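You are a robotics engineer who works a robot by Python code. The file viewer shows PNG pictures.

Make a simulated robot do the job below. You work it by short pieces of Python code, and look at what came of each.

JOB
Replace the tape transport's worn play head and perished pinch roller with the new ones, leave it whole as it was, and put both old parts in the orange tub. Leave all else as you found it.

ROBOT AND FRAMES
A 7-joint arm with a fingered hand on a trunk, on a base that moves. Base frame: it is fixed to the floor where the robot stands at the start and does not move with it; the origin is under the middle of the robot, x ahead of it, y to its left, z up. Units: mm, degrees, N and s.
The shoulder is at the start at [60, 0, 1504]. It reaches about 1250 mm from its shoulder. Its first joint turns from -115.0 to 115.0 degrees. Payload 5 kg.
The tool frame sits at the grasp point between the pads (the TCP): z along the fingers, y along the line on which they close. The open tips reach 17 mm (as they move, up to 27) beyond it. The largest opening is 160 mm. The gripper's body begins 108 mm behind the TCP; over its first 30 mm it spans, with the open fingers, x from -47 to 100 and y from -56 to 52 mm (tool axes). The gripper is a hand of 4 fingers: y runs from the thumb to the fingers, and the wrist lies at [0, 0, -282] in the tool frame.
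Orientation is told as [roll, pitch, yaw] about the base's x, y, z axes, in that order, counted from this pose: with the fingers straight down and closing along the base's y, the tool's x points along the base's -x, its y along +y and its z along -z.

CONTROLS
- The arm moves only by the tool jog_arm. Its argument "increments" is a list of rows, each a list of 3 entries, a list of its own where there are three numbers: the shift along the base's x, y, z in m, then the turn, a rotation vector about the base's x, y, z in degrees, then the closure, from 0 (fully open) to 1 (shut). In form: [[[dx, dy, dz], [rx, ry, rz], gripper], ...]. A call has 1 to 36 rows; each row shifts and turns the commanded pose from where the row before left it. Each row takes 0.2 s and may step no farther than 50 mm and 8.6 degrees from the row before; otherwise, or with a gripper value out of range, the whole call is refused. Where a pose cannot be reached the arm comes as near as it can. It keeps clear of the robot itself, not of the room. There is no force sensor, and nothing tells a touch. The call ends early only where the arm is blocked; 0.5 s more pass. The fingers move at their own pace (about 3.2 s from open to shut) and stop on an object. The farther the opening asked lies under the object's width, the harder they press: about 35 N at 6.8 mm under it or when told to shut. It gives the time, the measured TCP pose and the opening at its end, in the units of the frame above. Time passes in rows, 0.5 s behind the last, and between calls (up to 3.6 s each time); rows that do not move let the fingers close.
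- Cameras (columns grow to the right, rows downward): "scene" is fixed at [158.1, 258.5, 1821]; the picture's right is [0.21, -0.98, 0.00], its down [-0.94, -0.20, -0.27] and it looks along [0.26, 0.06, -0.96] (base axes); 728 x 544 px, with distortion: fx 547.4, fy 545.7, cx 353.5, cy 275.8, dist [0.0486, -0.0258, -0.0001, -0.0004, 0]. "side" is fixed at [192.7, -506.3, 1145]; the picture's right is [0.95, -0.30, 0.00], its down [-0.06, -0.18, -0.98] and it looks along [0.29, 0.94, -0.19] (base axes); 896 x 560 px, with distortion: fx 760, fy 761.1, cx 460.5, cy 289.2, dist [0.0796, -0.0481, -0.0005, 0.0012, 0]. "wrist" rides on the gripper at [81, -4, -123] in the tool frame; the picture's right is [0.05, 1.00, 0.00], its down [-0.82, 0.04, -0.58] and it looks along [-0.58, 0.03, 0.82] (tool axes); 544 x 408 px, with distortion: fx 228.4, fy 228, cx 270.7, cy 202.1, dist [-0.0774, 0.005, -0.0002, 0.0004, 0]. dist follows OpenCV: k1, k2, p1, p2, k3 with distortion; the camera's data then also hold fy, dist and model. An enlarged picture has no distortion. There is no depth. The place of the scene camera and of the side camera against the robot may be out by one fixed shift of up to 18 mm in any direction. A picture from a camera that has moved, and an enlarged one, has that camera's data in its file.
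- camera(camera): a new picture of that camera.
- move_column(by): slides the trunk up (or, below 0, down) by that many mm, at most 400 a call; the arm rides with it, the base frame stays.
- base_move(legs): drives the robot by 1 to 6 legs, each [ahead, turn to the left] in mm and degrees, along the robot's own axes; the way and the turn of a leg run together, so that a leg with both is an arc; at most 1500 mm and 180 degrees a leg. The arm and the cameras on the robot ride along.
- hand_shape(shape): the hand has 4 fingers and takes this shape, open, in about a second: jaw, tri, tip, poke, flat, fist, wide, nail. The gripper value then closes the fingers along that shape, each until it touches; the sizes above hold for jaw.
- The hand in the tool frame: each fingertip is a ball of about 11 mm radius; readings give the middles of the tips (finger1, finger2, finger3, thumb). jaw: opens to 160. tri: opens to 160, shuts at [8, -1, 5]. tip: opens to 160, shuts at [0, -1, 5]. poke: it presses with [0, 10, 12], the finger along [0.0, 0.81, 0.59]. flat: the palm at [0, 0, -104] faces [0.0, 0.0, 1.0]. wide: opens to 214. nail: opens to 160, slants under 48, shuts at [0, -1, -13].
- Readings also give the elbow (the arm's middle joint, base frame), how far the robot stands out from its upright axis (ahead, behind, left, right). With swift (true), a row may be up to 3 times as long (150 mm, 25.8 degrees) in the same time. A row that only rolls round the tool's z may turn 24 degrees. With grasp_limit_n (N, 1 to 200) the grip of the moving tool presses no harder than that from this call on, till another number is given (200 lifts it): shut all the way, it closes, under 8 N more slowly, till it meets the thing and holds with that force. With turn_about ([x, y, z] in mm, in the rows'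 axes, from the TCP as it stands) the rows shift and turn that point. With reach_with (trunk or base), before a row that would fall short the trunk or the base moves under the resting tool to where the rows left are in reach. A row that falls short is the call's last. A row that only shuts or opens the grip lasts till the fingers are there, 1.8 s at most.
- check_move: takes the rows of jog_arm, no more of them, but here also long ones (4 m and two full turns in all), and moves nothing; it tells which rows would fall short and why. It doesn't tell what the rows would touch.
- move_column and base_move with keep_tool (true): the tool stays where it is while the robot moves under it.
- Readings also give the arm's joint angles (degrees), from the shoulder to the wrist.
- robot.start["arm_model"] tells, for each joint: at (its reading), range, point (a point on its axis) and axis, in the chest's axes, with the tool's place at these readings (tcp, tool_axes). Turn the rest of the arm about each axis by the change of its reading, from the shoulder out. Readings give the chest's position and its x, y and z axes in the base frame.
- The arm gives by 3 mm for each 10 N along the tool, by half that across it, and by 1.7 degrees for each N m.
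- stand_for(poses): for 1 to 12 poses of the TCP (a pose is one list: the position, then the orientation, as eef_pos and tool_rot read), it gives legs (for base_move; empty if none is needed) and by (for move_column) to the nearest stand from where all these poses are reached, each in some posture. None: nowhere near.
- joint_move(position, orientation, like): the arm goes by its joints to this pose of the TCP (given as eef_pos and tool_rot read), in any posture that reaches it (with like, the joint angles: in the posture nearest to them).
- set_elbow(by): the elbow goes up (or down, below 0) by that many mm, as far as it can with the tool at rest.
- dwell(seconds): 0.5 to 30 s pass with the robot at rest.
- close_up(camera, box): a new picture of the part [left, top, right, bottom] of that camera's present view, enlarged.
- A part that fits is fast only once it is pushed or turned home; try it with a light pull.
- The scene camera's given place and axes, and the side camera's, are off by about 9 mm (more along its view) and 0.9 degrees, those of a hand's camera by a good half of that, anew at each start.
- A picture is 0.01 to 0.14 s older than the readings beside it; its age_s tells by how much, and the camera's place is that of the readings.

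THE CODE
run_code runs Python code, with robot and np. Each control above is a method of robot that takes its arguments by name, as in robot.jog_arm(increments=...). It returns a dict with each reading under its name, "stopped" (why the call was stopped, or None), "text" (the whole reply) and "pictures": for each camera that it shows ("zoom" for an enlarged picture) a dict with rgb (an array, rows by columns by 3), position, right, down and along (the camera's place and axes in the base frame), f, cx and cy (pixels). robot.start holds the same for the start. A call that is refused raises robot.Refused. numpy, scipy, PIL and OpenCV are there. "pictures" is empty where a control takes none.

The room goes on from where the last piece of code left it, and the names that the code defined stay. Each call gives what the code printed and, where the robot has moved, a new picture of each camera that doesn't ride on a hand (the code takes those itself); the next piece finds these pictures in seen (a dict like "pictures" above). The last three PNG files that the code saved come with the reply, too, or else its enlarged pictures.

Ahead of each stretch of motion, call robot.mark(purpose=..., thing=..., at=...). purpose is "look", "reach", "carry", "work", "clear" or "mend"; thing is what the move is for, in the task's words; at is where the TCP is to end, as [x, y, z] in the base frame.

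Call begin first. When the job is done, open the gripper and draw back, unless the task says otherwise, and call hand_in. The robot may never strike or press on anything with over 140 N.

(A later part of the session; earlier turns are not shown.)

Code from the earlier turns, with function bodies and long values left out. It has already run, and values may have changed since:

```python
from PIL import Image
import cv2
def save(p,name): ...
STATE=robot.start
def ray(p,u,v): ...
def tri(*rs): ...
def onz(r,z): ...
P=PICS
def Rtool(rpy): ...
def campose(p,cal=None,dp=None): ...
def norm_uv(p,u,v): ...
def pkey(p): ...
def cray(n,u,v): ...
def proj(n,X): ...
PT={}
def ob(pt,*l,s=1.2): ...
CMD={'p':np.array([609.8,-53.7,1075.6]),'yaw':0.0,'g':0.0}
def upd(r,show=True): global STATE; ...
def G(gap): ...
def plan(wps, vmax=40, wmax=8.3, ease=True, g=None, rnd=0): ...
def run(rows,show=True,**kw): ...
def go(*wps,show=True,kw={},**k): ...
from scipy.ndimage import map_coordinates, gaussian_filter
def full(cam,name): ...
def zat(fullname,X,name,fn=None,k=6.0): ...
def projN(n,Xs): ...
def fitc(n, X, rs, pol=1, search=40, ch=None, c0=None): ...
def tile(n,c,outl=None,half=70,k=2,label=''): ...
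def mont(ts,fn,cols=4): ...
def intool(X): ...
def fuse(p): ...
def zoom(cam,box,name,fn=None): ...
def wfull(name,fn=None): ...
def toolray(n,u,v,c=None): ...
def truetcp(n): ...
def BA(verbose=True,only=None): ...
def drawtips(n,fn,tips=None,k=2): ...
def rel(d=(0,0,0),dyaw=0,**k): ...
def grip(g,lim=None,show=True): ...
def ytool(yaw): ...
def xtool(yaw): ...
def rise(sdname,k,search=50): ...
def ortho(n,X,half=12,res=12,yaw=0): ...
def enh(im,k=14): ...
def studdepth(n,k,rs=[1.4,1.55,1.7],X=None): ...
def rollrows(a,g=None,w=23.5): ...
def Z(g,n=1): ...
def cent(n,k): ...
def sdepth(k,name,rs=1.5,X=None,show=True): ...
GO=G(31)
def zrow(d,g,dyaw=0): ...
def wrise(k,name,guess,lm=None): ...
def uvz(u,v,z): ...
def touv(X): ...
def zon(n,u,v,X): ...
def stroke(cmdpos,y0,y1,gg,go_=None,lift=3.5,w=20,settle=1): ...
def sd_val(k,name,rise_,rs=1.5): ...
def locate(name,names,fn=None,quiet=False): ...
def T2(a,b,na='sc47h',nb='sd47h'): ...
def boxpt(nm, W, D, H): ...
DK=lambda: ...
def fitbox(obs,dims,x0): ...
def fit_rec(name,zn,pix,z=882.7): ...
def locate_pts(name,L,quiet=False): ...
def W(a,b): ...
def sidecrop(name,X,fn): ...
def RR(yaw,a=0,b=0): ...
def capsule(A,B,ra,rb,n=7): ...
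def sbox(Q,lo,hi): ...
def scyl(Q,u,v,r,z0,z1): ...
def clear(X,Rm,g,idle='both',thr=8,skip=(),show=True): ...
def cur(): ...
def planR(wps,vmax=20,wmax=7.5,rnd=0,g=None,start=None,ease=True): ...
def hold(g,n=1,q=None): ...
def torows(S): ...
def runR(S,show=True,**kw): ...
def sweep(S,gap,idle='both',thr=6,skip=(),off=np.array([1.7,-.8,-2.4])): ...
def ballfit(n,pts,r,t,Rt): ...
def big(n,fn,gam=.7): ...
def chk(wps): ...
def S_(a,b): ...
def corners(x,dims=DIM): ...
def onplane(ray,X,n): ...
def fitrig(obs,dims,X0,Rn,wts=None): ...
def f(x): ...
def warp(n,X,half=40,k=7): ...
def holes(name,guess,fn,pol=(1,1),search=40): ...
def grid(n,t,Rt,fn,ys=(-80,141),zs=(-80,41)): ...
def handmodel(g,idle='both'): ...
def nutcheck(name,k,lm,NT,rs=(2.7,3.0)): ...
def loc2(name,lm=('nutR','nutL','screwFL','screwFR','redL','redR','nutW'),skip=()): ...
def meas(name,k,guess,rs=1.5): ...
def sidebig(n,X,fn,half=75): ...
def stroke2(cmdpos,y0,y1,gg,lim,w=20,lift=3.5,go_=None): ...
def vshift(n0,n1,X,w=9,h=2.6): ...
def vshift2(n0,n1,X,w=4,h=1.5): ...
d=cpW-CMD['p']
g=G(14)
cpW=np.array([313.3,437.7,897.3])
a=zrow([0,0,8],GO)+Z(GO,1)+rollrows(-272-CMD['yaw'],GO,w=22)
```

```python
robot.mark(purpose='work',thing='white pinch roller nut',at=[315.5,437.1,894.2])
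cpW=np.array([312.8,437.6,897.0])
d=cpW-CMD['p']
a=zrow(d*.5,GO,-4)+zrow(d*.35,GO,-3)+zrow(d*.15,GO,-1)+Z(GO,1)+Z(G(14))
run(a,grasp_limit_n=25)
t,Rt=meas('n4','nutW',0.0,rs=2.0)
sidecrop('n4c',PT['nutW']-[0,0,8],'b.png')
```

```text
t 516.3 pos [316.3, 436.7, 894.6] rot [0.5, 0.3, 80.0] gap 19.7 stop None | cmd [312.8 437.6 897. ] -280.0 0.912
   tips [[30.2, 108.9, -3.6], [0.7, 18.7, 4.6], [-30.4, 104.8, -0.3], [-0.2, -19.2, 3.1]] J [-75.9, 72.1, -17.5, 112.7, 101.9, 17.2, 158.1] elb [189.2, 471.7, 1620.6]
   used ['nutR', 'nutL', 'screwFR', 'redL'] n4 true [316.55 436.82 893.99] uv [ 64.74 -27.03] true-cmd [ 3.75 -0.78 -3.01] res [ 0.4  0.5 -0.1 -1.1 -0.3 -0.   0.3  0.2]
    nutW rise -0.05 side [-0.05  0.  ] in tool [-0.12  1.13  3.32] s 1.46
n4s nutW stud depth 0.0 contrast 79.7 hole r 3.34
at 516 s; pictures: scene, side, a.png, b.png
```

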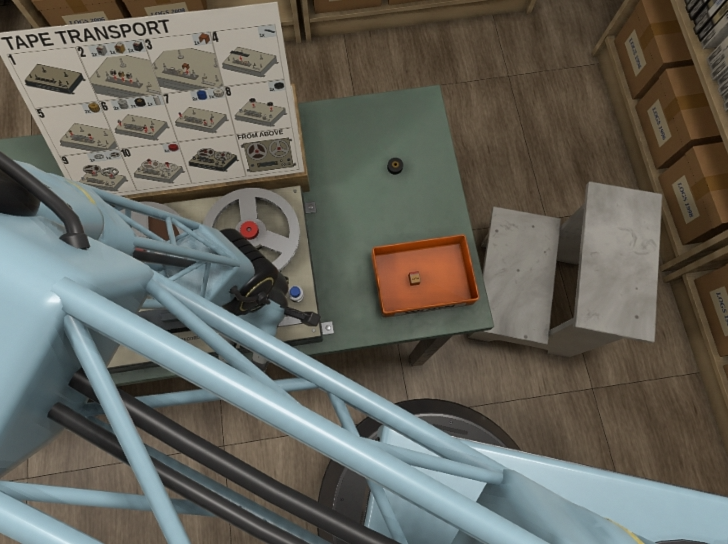

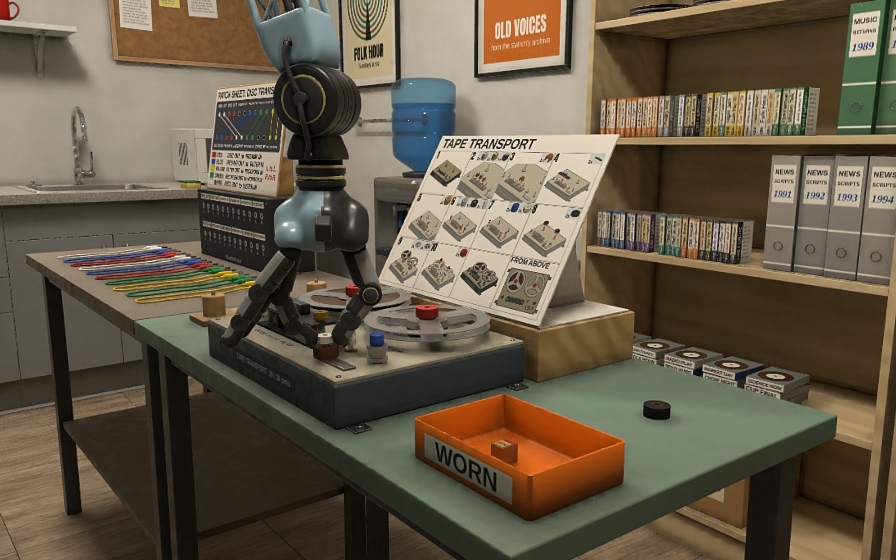

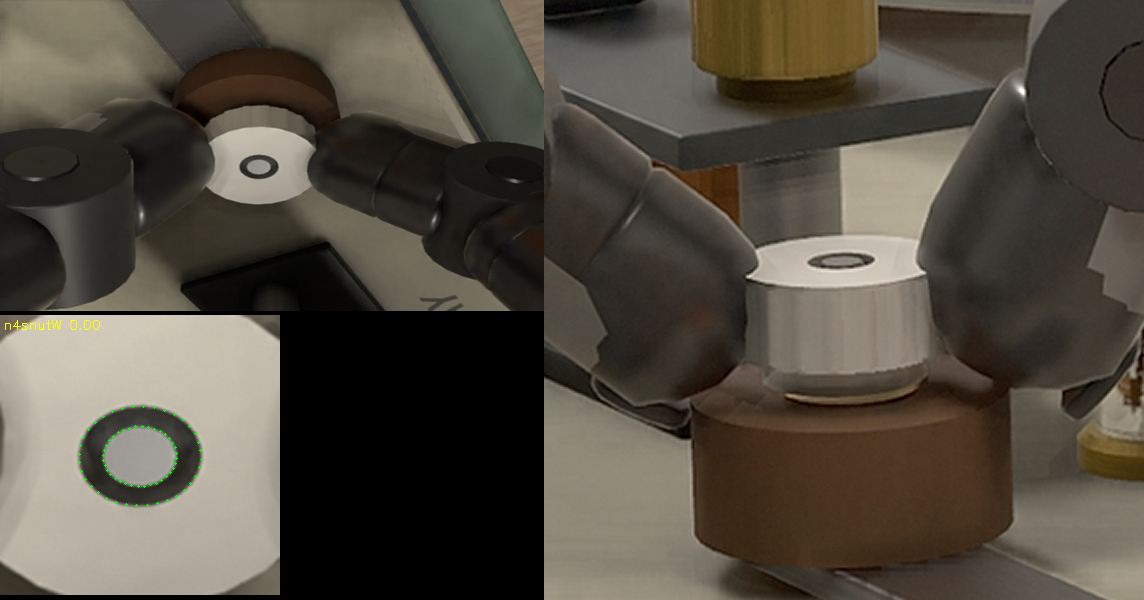

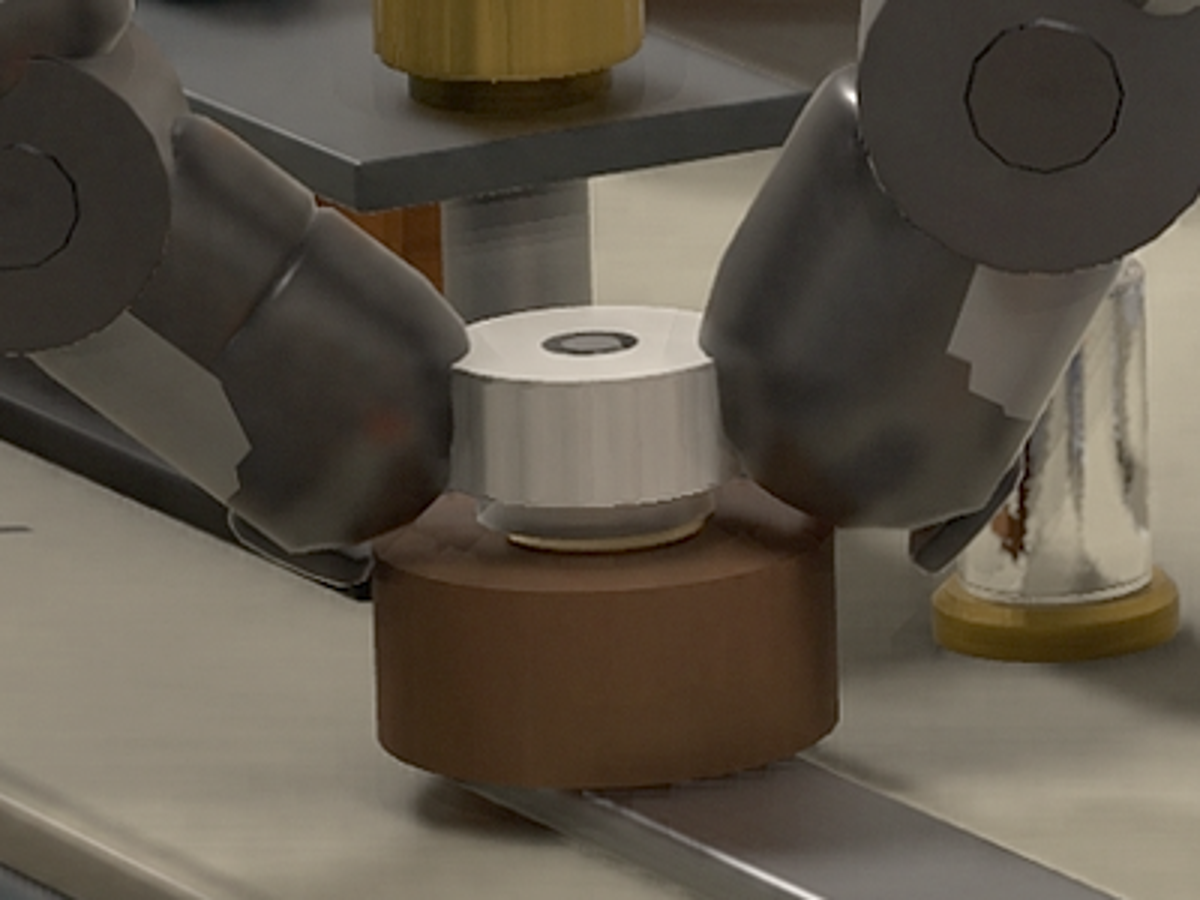

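```python
g=G(14)
run(zrow([0,0,0],g,4)+zrow([0,0,0],g,7)+zrow([0,0,0],g,9)+zrow([0,0,0],g,10)*4+zrow([0,0,0],g,6)+zrow([0,0,0],g,4))
t,Rt=meas('n5','nutW',0.2,rs=2.0)
print(vshift2('n0Sz','n5Sz',PT['nutW'],w=3,h=1.8))
```

```text
t 518.6 pos [316.2, 437.2, 895.1] rot [0.5, 0.1, 150.0] gap 18.8 stop None | cmd [312.8 437.6 897. ] -210.0 0.912
   tips [[29.8, 93.9, 4.7], [0.2, 18.5, 4.8], [-30.4, 102.6, 2.4], [-0.1, -19.9, 2.7]] J [-87.6, 76.4, -29.7, 113.0, 102.5, 29.4, 95.7] elb [95.9, 494.8, 1582.1]
   used ['screwFR'] n5 true [316.   437.83 894.99] uv [ 63.6  -27.19] true-cmd [ 3.2   0.23 -2.01] res [-0.   0.1]
    nutW rise 0.39 side [0.04 0.08] in tool [-0.11  0.75  3.88] s 1.31
n5s nutW stud depth 0.14 contrast 44.3 hole r 3.36
(0.63, 0.11)
at 519 s; pictures: scene, side, a.png
```

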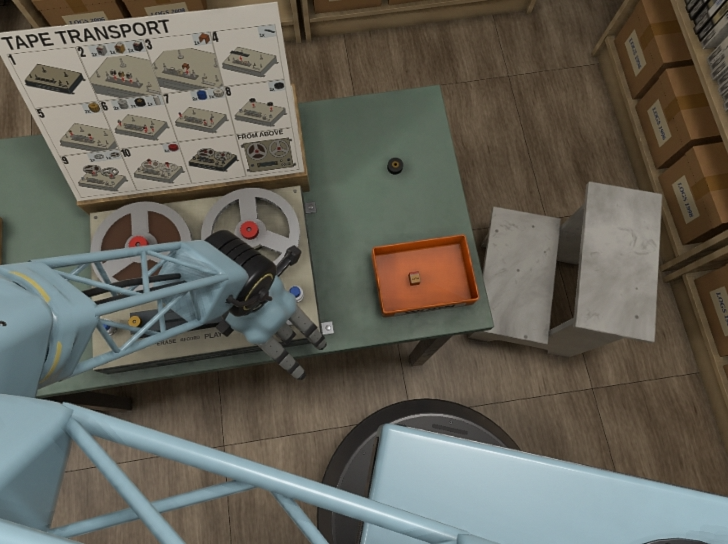

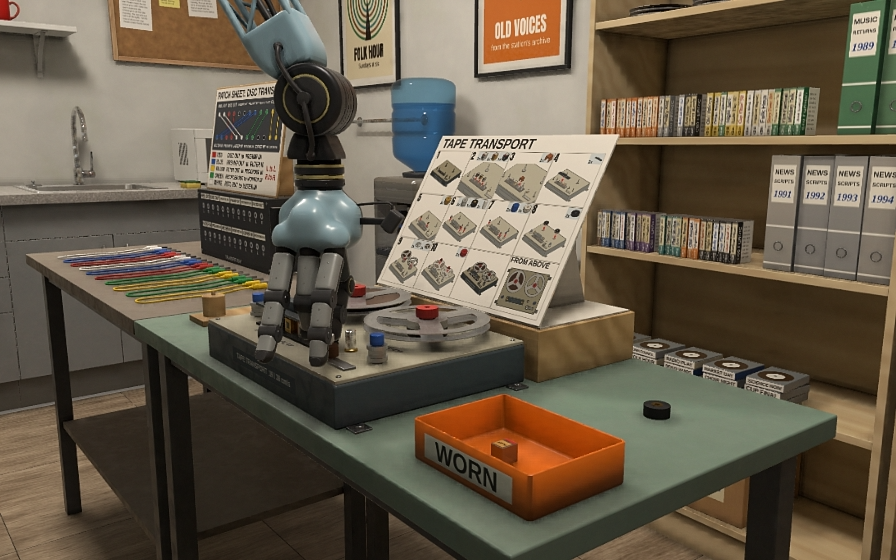

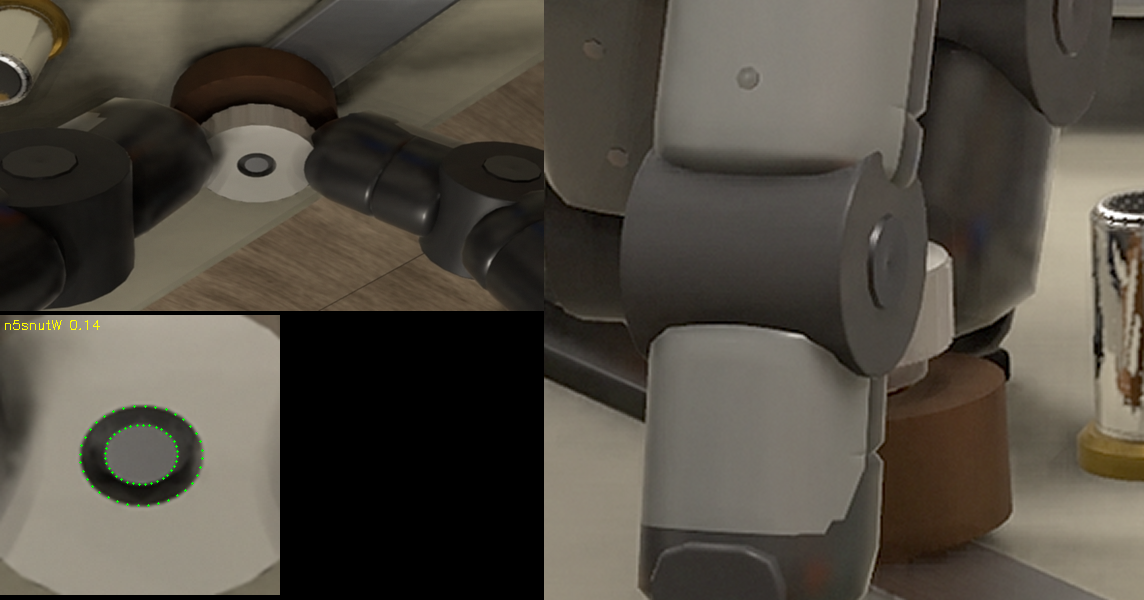

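```python
for y in (-128,-124,-121,-118):
    print(y,end=' '); clear(np.r_[PT['nutW'][:2],894.0],RR(y,0,0),22,'both',thr=9,skip=('nutW','oldroller'))
run(rollrows(-122-CMD['yaw'],G(14),w=18))
t,Rt=meas('n6','nutW',0.4,rs=2.0)
print(vshift2('n0Sz','n6Sz',PT['nutW'],w=3,h=1.8))
```

```text
-128 []
-124 []
-121 []
-118 [(4.8, 'idle+1', 'reelR')]
t 520.5 pos [316.5, 437.6, 894.4] rot [0.2, 0.0, -122.1] gap 18.9 stop None | cmd [312.8 437.6 897. ] -122.0 0.912
   tips [[30.4, 93.7, 3.7], [0.2, 18.5, 4.8], [-30.4, 102.6, 2.4], [-0.1, -19.9, 2.7]] J [-96.3, 82.6, -38.7, 112.9, 106.5, 40.1, 11.6] elb [29.0, 497.3, 1537.3]
   used ['nutR', 'screwFR'] n6 true [314.7  437.41 894.98] uv [ 63.54 -28.56] true-cmd [ 1.9  -0.19 -2.02] res [-0.2  0.2  0.2 -0.2]
    nutW rise 0.58 side [-0.  0.] in tool [0.18 0.8  3.68] s 0.88
n6s nutW stud depth 0.42 contrast 7.7 hole r 3.33
(0.41, 0.76)
at 521 s; pictures: scene, side, a.png
```

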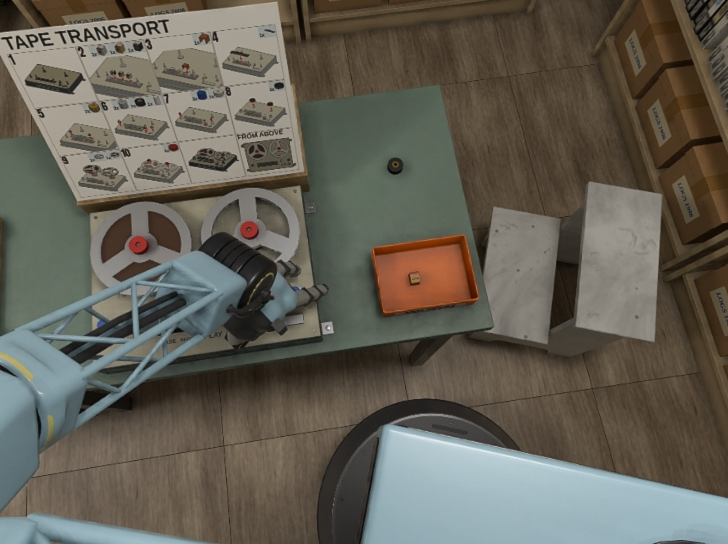

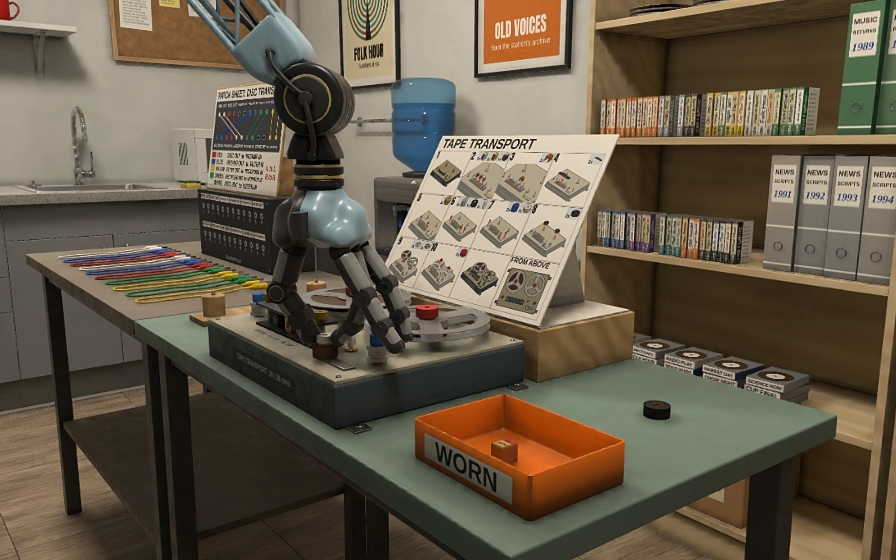

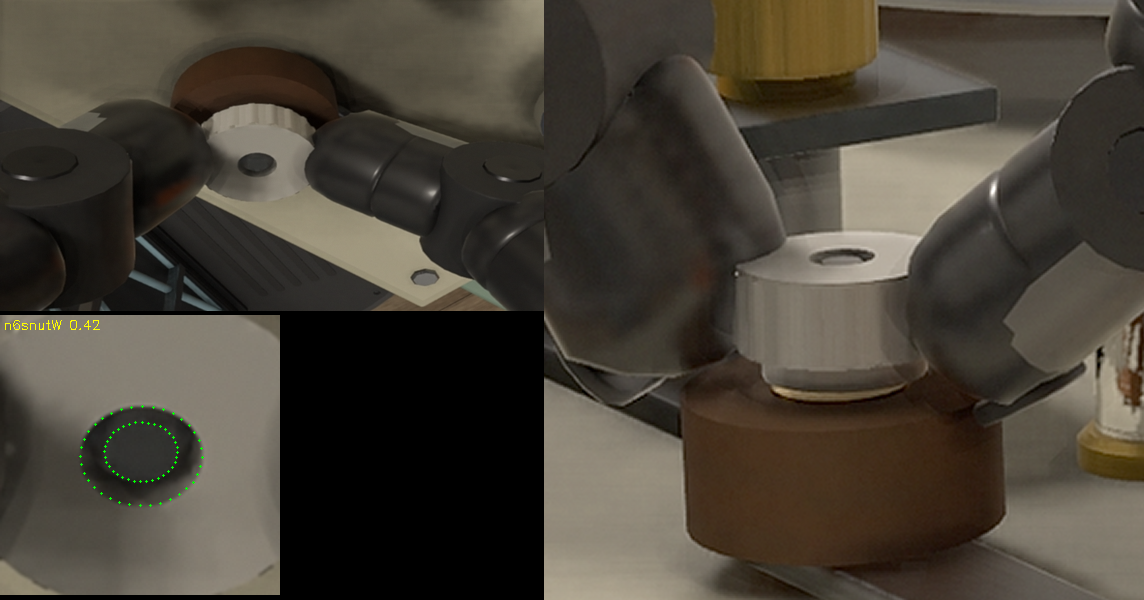

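```python
def wrise(name,guess):
    full('side',name+'S'); zat(name+'S',PT['nutW'],name+'Sz')
    X=PT['nutW']
    def patch(n,dz=0,w=3.6,h=1.8):
        im=gaussian_filter(P[n]['rgb'].astype(float).mean(2),.7)
        o,d=cray(n,*proj(n,X)); r=np.cross(d,[0,0,1]); r/=np.linalg.norm(r)
        a,b=np.meshgrid(np.arange(-w,w,.15),np.arange(-h,h,.1)); Q=X+a.reshape(-1,1)*r+(b.reshape(-1,1)+dz)*np.array([0,0,1.])
        q=projN(n,Q); v=map_coordinates(im,[q[:,1],q[:,0]],order=1).reshape(a.shape); return (v-v.mean())/v.std()
    A=patch('n0Sz'); dz=np.arange(guess-1.2,guess+1.2,.01); sc=[(A*patch(name+'Sz',z)).mean() for z in dz]
    return round(float(dz[int(np.argmax(sc))]),2),round(float(max(sc)),2)
rW=0.41
for i in range(3):
    cpW=np.array([313.1,437.6,897.7+rW+.2])
    stroke2(cpW,-280,-122,G(15),15,lift=7)
    r_,s_=wrise('n%d'%(7+i),rW+.44); print('rise',r_,s_)
    if abs(r_-rW-.44)>.15 or STATE['finger_gap']<16.5: break
    rW=r_
t,Rt=meas('n10','nutW',rW,rs=2.0)
```

```text
t 527.6 pos [315.5, 436.5, 895.5] rot [0.4, -0.1, -122.3] gap 17.9 stop None | cmd [313.1 437.6 898.3] -122.0 0.906
   tips [[30.7, 94.9, 4.4], [0.3, 17.9, 5.7], [-31.0, 94.7, 4.4], [1.0, -20.2, 3.5]] J [-97.2, 83.3, -39.8, 112.9, 106.4, 41.3, 12.6] elb [20.0, 499.0, 1532.3]
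rise 0.82 0.88
t 535.0 pos [315.4, 437.0, 898.6] rot [0.4, -0.1, -122.2] gap 19.0 stop None | cmd [313.1 437.6 898.7] -122.0 0.906
   tips [[30.2, 97.1, 4.2], [0.3, 17.9, 5.7], [-30.3, 101.9, 1.6], [-0.4, -20.5, 2.8]] J [-97.3, 82.4, -39.8, 113.5, 106.0, 40.9, 12.6] elb [21.6, 499.8, 1534.7]
rise 1.22 0.9
t 542.5 pos [315.6, 437.1, 898.1] rot [0.4, -0.1, -121.7] gap 17.9 stop None | cmd [313.1 437.6 899.1] -122.0 0.906
   tips [[30.1, 94.6, 4.9], [0.3, 17.9, 5.7], [-30.3, 107.5, -0.1], [0.2, -21.3, 3.4]] J [-97.2, 83.2, -39.7, 113.0, 106.4, 41.1, 12.1] elb [22.3, 498.6, 1533.0]
rise 1.66 0.91
   used ['nutR', 'screwFR'] n10 true [315.18 437.15 897.2 ] uv [ 63.95 -28.2 ] true-cmd [ 2.08 -0.45 -1.92] res [ 0.2 -0.  -0.5 -0. ]
    nutW rise 1.54 side [ 0.06 -0.03] in tool [0.15 0.31 4.93] s 0.72
n10s nutW stud depth 1.42 contrast 4.3 hole r 3.17
at 542 s; pictures: scene, side, a.png
```

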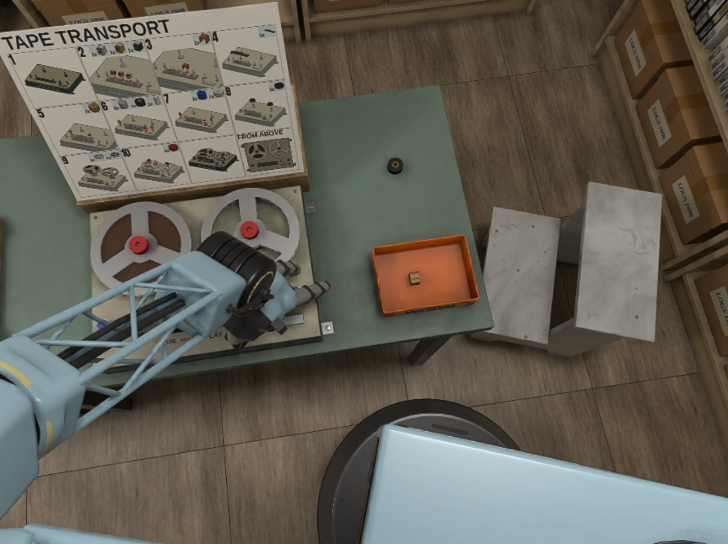

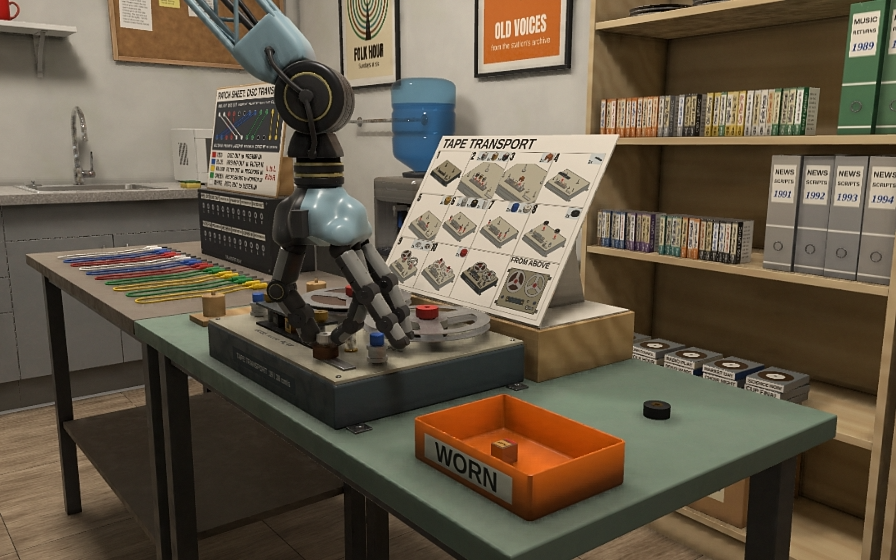

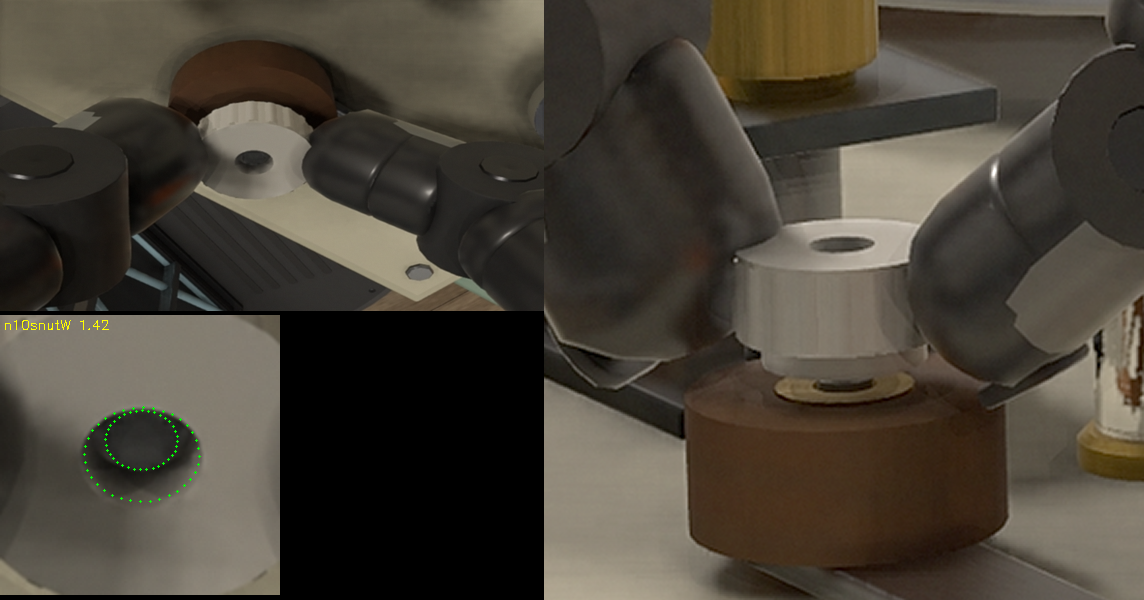

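```python
for i in range(4):
    cpW=np.array([313.3,437.6,897.4+rW])
    stroke2(cpW,-280,-121,G(15),15,lift=6)
    r_,s_=wrise('n%d'%(11+i),rW+.44); print('rise',r_,s_)
    ok=abs(r_-rW-.43)<.12 and STATE['finger_gap']>16.5
    rW=r_
    if not ok: break
t,Rt=meas('n15','nutW',rW,rs=2.0)
```

```text
t 549.7 pos [316.8, 436.6, 896.8] rot [0.0, 0.1, -121.1] gap 19.4 stop None | cmd [313.3 437.6 899.1] -121.0 0.906
   tips [[29.7, 96.2, 4.8], [0.3, 18.5, 4.9], [-29.7, 94.4, 3.9], [-0.5, -21.0, 2.8]] J [-97.0, 82.7, -39.6, 113.5, 106.7, 41.2, 10.6] elb [25.0, 500.3, 1535.5]
rise 2.1 0.92
t 557.1 pos [316.8, 437.0, 897.1] rot [0.3, 0.1, -121.2] gap 18.4 stop None | cmd [313.3 437.6 899.5] -121.0 0.906
   tips [[29.9, 100.7, 1.3], [-0.2, 18.6, 5.9], [-29.6, 99.6, 2.9], [-0.5, -21.0, 2.8]] J [-97.6, 83.0, -40.2, 113.4, 106.6, 41.6, 11.4] elb [18.3, 496.3, 1530.3]
rise 2.54 0.92
t 564.2 pos [314.7, 437.5, 898.5] rot [0.3, -0.1, -120.8] gap 19.2 stop None | cmd [313.3 437.6 899.9] -121.0 0.906
   tips [[30.3, 95.1, 3.5], [0.3, 17.6, 5.0], [-29.7, 96.9, 3.9], [-0.3, -20.1, 2.5]] J [-96.7, 82.3, -39.2, 113.2, 105.8, 40.4, 11.1] elb [25.7, 499.2, 1538.1]
rise 3.66 0.9
   used ['nutR', 'screwFR'] n15 true [314.46 437.48 898.27] uv [ 63.39 -28.76] true-cmd [ 1.16 -0.12 -1.67] res [-0.   0.  -0.  -0.1]
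    nutW rise 2.39 side [-0.3   0.15] in tool [0.21 0.7  5.16] s 0.65
n15s nutW stud depth 2.38 contrast 7.2 hole r 2.89
at 564 s; pictures: scene, side, a.png
```

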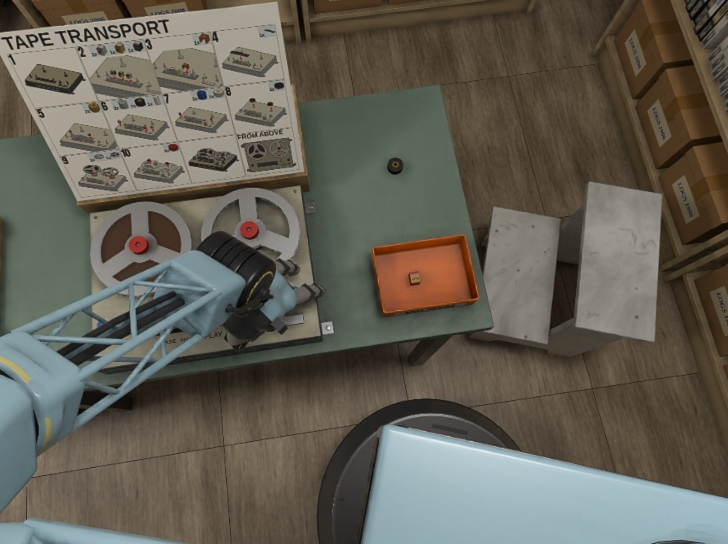

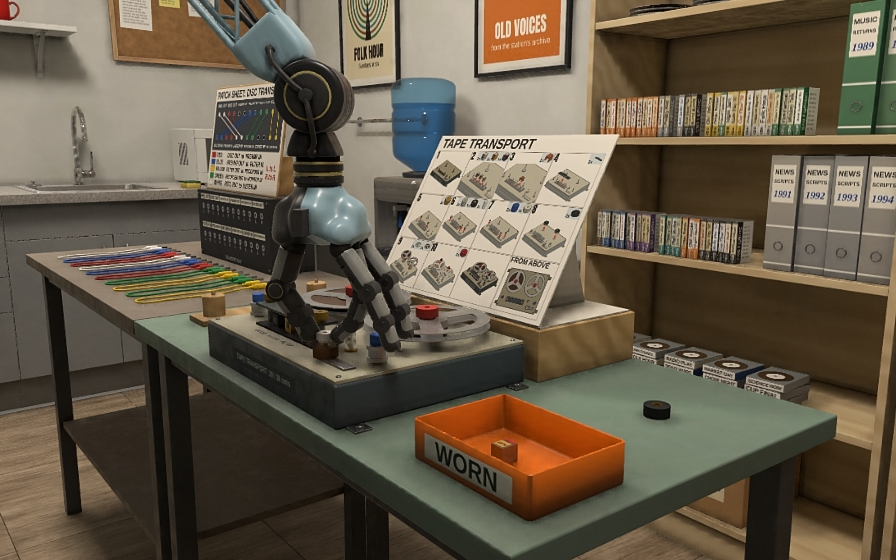

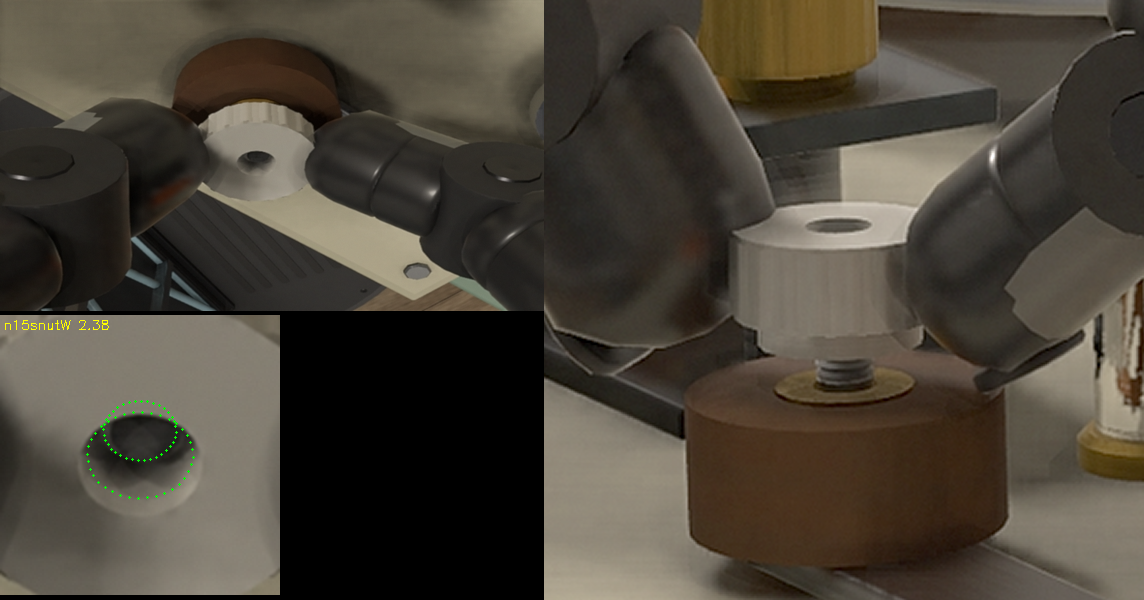

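```python
robot.mark(purpose='carry',thing='white pinch roller nut',at=[round(x,1) for x in uvz(-62,0,924)])
g=CMD['g']
run(zrow([.5,-.2,2],g)+zrow([0,0,3],g)+zrow([0,0,4],g)+zrow([0,0,5],g)+zrow([0,0,5],g))
r_,s_=wrise('n16',22.5); print(r_,s_)
wfull('n16'); zoom('wrist',[205,160,345,240],'n16p'); Image.fromarray(P['n16p']['rgb']).save('a.png')
sidecrop('n16c',PT['nutW']+[0,0,2],'b.png')
```

```text
t 565.6 pos [314.9, 436.8, 917.6] rot [0.2, -0.2, -121.3] gap 19.1 stop None | cmd [313.8 437.4 918.9] -121.0 0.906
   tips [[30.3, 95.1, 3.5], [0.3, 17.6, 5.0], [-29.7, 96.9, 3.9], [-0.3, -20.1, 2.5]] J [-96.7, 80.3, -39.7, 114.7, 104.3, 40.4, 11.5] elb [26.3, 499.3, 1555.7]
21.77 0.89
at 566 s; pictures: scene, side, a.png, b.png
```

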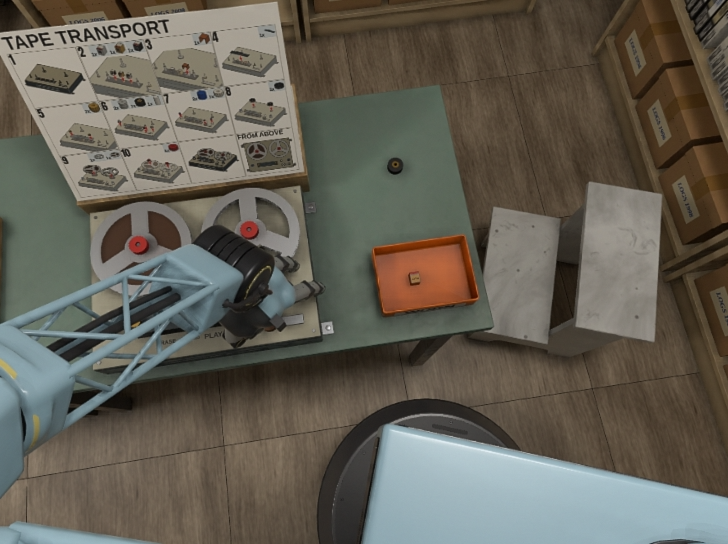

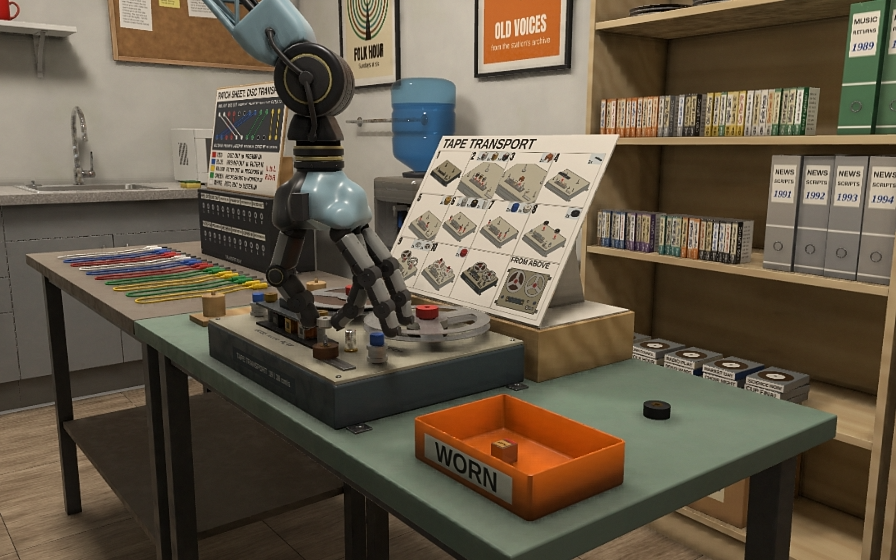

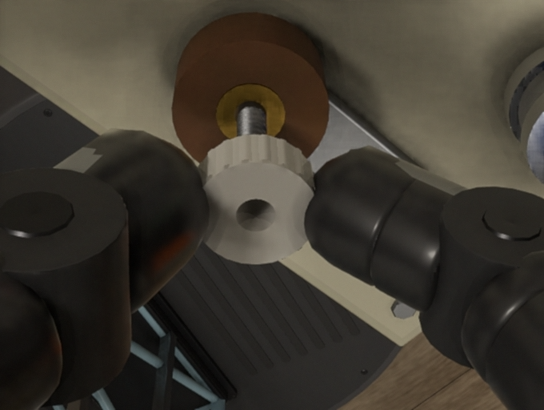

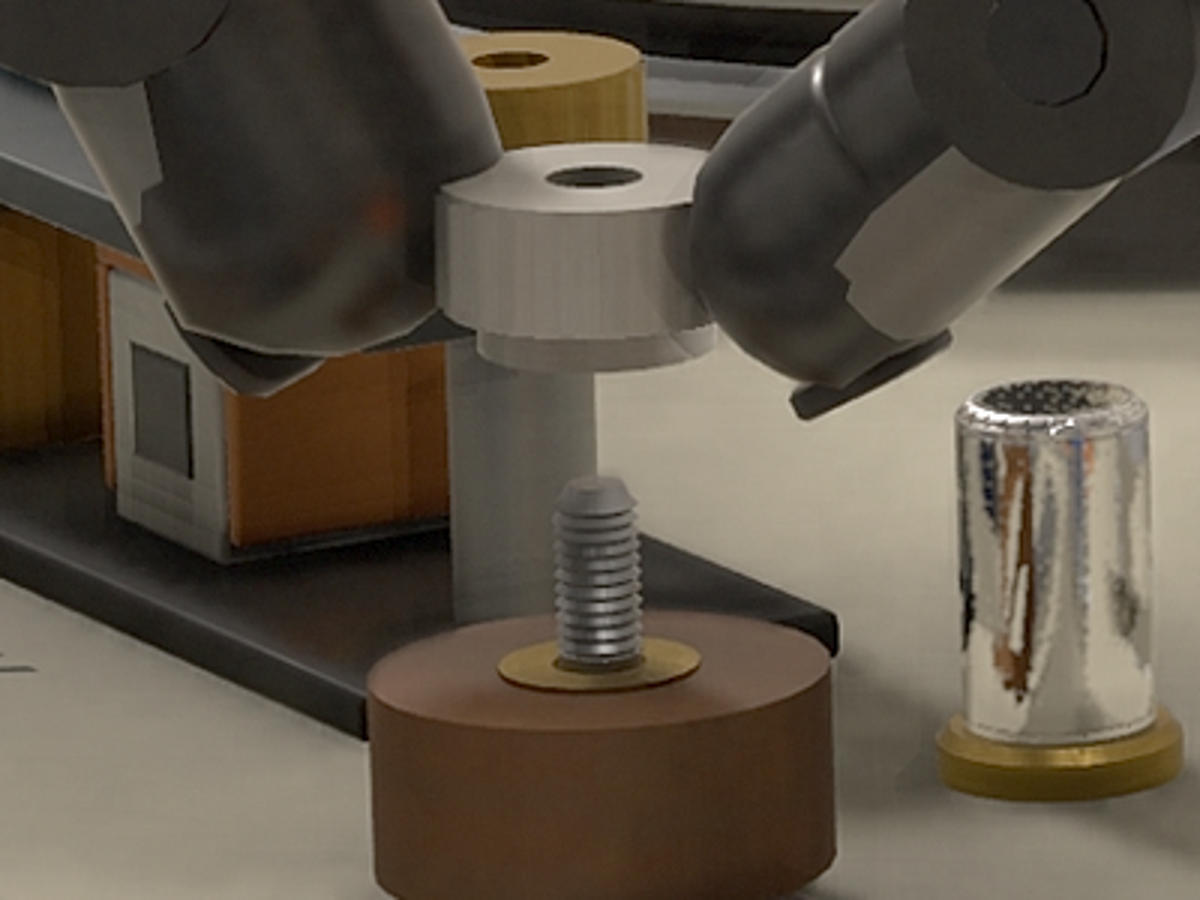

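```python
Hn=uvz(-62,0,908.2); print(Hn)
tgt=np.r_[Hn[:2]-[2.0,0.2],937]
S=planR([(np.r_[CMD['p'][:2],948],-140,0,0),(np.r_[tgt[:2],948],-235,0,0),(tgt,-245,0,0)],vmax=18,wmax=8.3,rnd=14)
sweep(S,22,thr=10,skip=('nutW',))
c=robot.check_move(increments=torows(S))['text']; print(c[:100]); assert c.startswith('every')
runR(S)
t,Rt=loc2('n17',skip=('nutW',))
zoom('wrist',[190,110,360,250],'n17p')
im=P['n17p']['rgb'].copy()
for v_ in(-8,8):
    q=projN('n17p',np.array([uvz(u_,v_,906.5) for u_ in np.linspace(-112,-44,18)]))
    for x,y in q: cv2.circle(im,(int(x),int(y)),1,(0,255,0),-1)
q=projN('n17p',np.array([uvz(-44,v_,906.5) for v_ in np.linspace(-8,8,5)]))
for x,y in q: cv2.circle(im,(int(x),int(y)),1,(0,255,0),-1)
Image.fromarray(im).save('a.png')
sidecrop('n17c',Hn+[0,0,6],'b.png')
```

```text
[297.57378799 565.01342334 908.2       ]
17 rows []
every row is in reach
fingertips at the last pose, as now bent (base frame): [[224.0, 497.0, 931.0],
t 569.4 pos [298.2, 564.7, 933.9] rot [0.6, 0.2, 115.1] gap 19.2 stop None | cmd [295.6 564.8 937. ] -245.0 0.906
   tips [[30.3, 94.1, 4.7], [-0.1, 19.1, 6.5], [-29.7, 96.9, 3.9], [-0.3, -20.1, 2.5]] J [-98.0, 78.0, -39.3, 101.0, 84.1, 38.9, 160.9] elb [16.3, 494.5, 1578.8]
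   used ['nutR', 'nutL', 'screwFL'] n17 true [298.55 565.52 934.48] uv [-62.13   1.09] true-cmd [ 2.97  0.71 -2.52] res [ 0.2  0.  -0.1 -0.  -0.5  0.1]
at 569 s; pictures: scene, side, a.png, b.png
```

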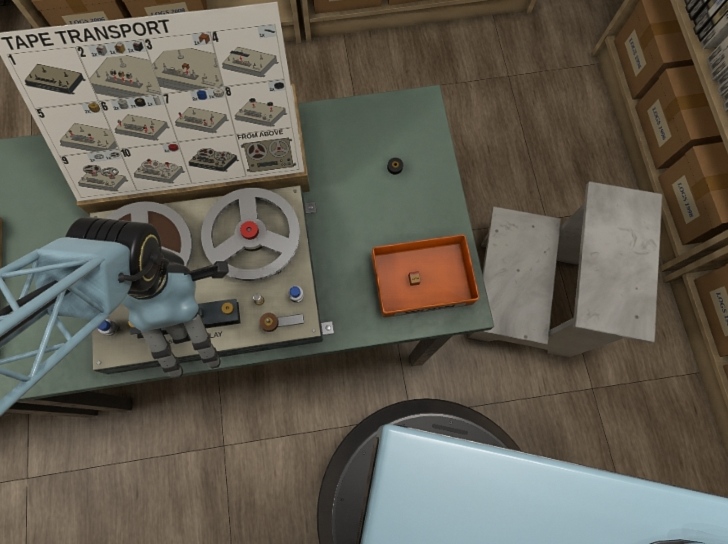

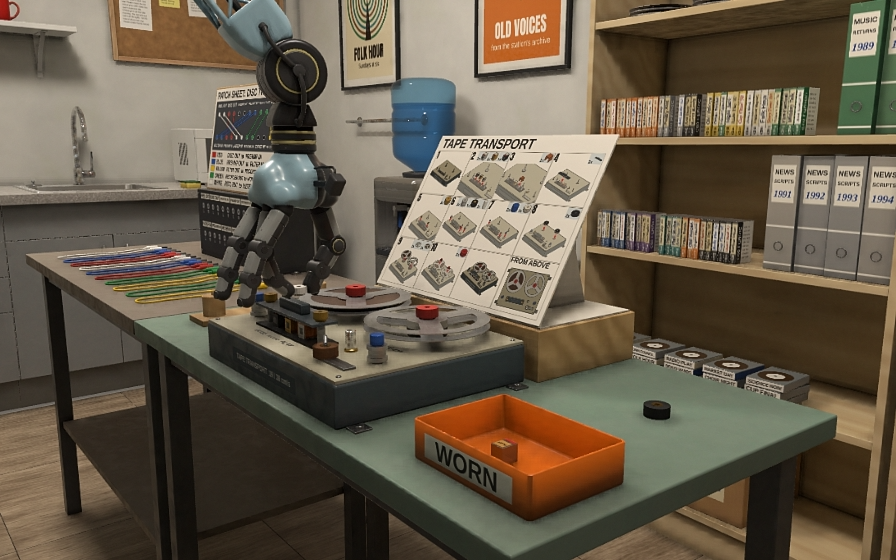

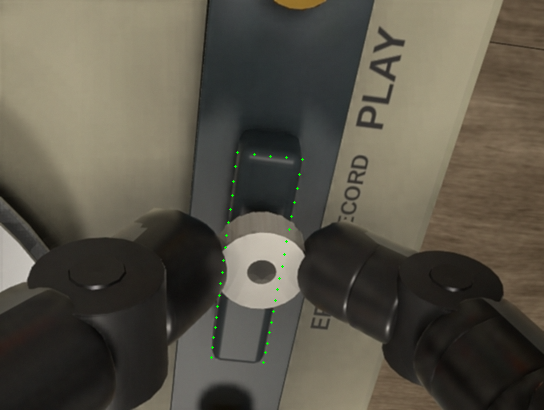

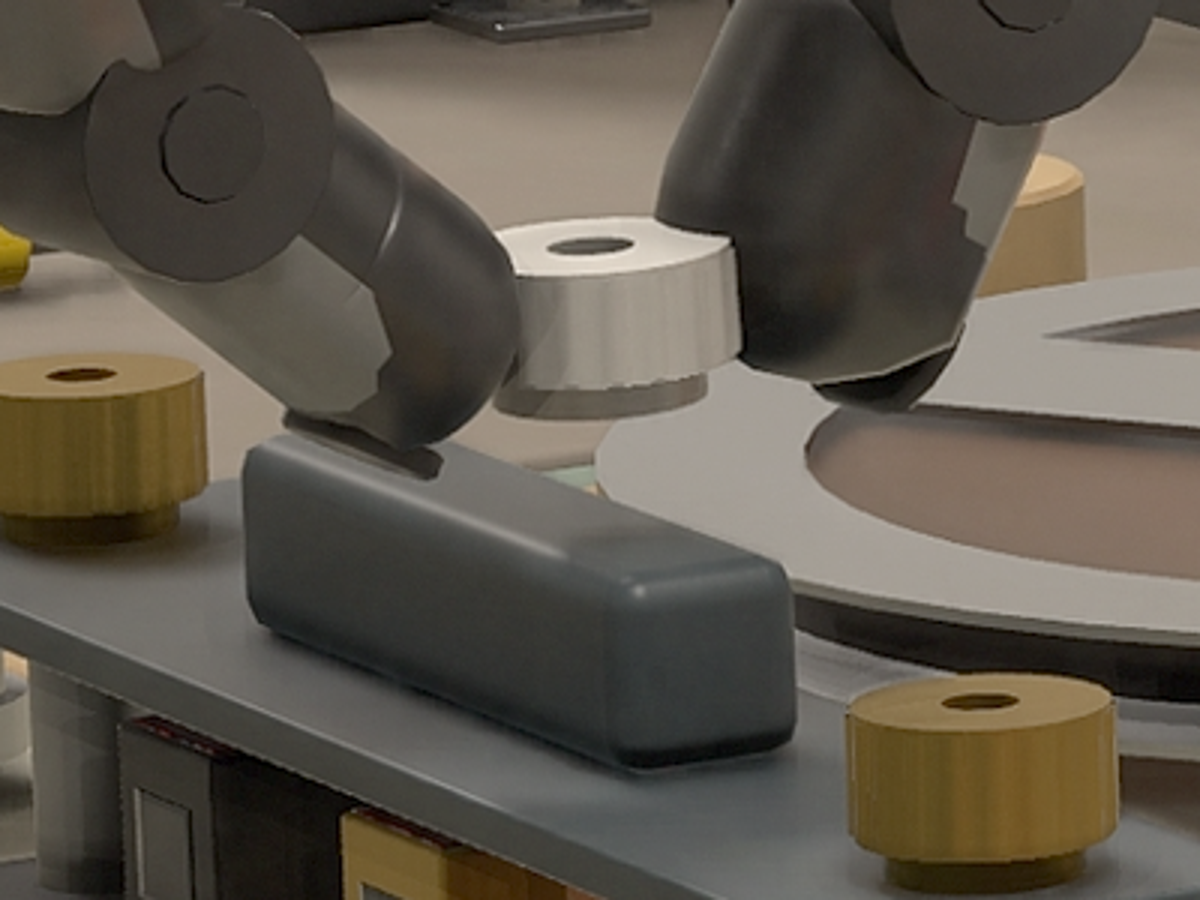

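```python
g=CMD['g']
run(zrow([-.3,-.1,-4.5],g)+zrow([0,0,-3.2],g)+zrow([0,0,-2],g)+zrow([0,0,-1],g))
sidecrop('n18c',Hn+[0,0,6],'b.png'); t,Rt=loc2('n18',skip=('nutW',))
```

```text
t 570.6 pos [298.2, 562.8, 925.0] rot [0.4, 0.1, 114.7] gap 19.2 stop None | cmd [295.3 564.7 926.3] -245.0 0.906
   tips [[30.3, 94.1, 4.7], [-0.1, 19.1, 6.5], [-29.7, 96.9, 3.9], [-0.3, -20.1, 2.5]] J [-98.1, 79.1, -39.3, 100.3, 84.9, 39.0, 161.1] elb [14.6, 495.2, 1564.8]
   used ['nutR', 'nutL', 'screwFL'] n18 true [298.18 564.9  924.61] uv [-61.68   0.53] true-cmd [ 2.9   0.18 -1.69] res [ 0.1  0.3 -0.2 -0.2 -0.1  0. ]
at 571 s; pictures: scene, side, b.png
```

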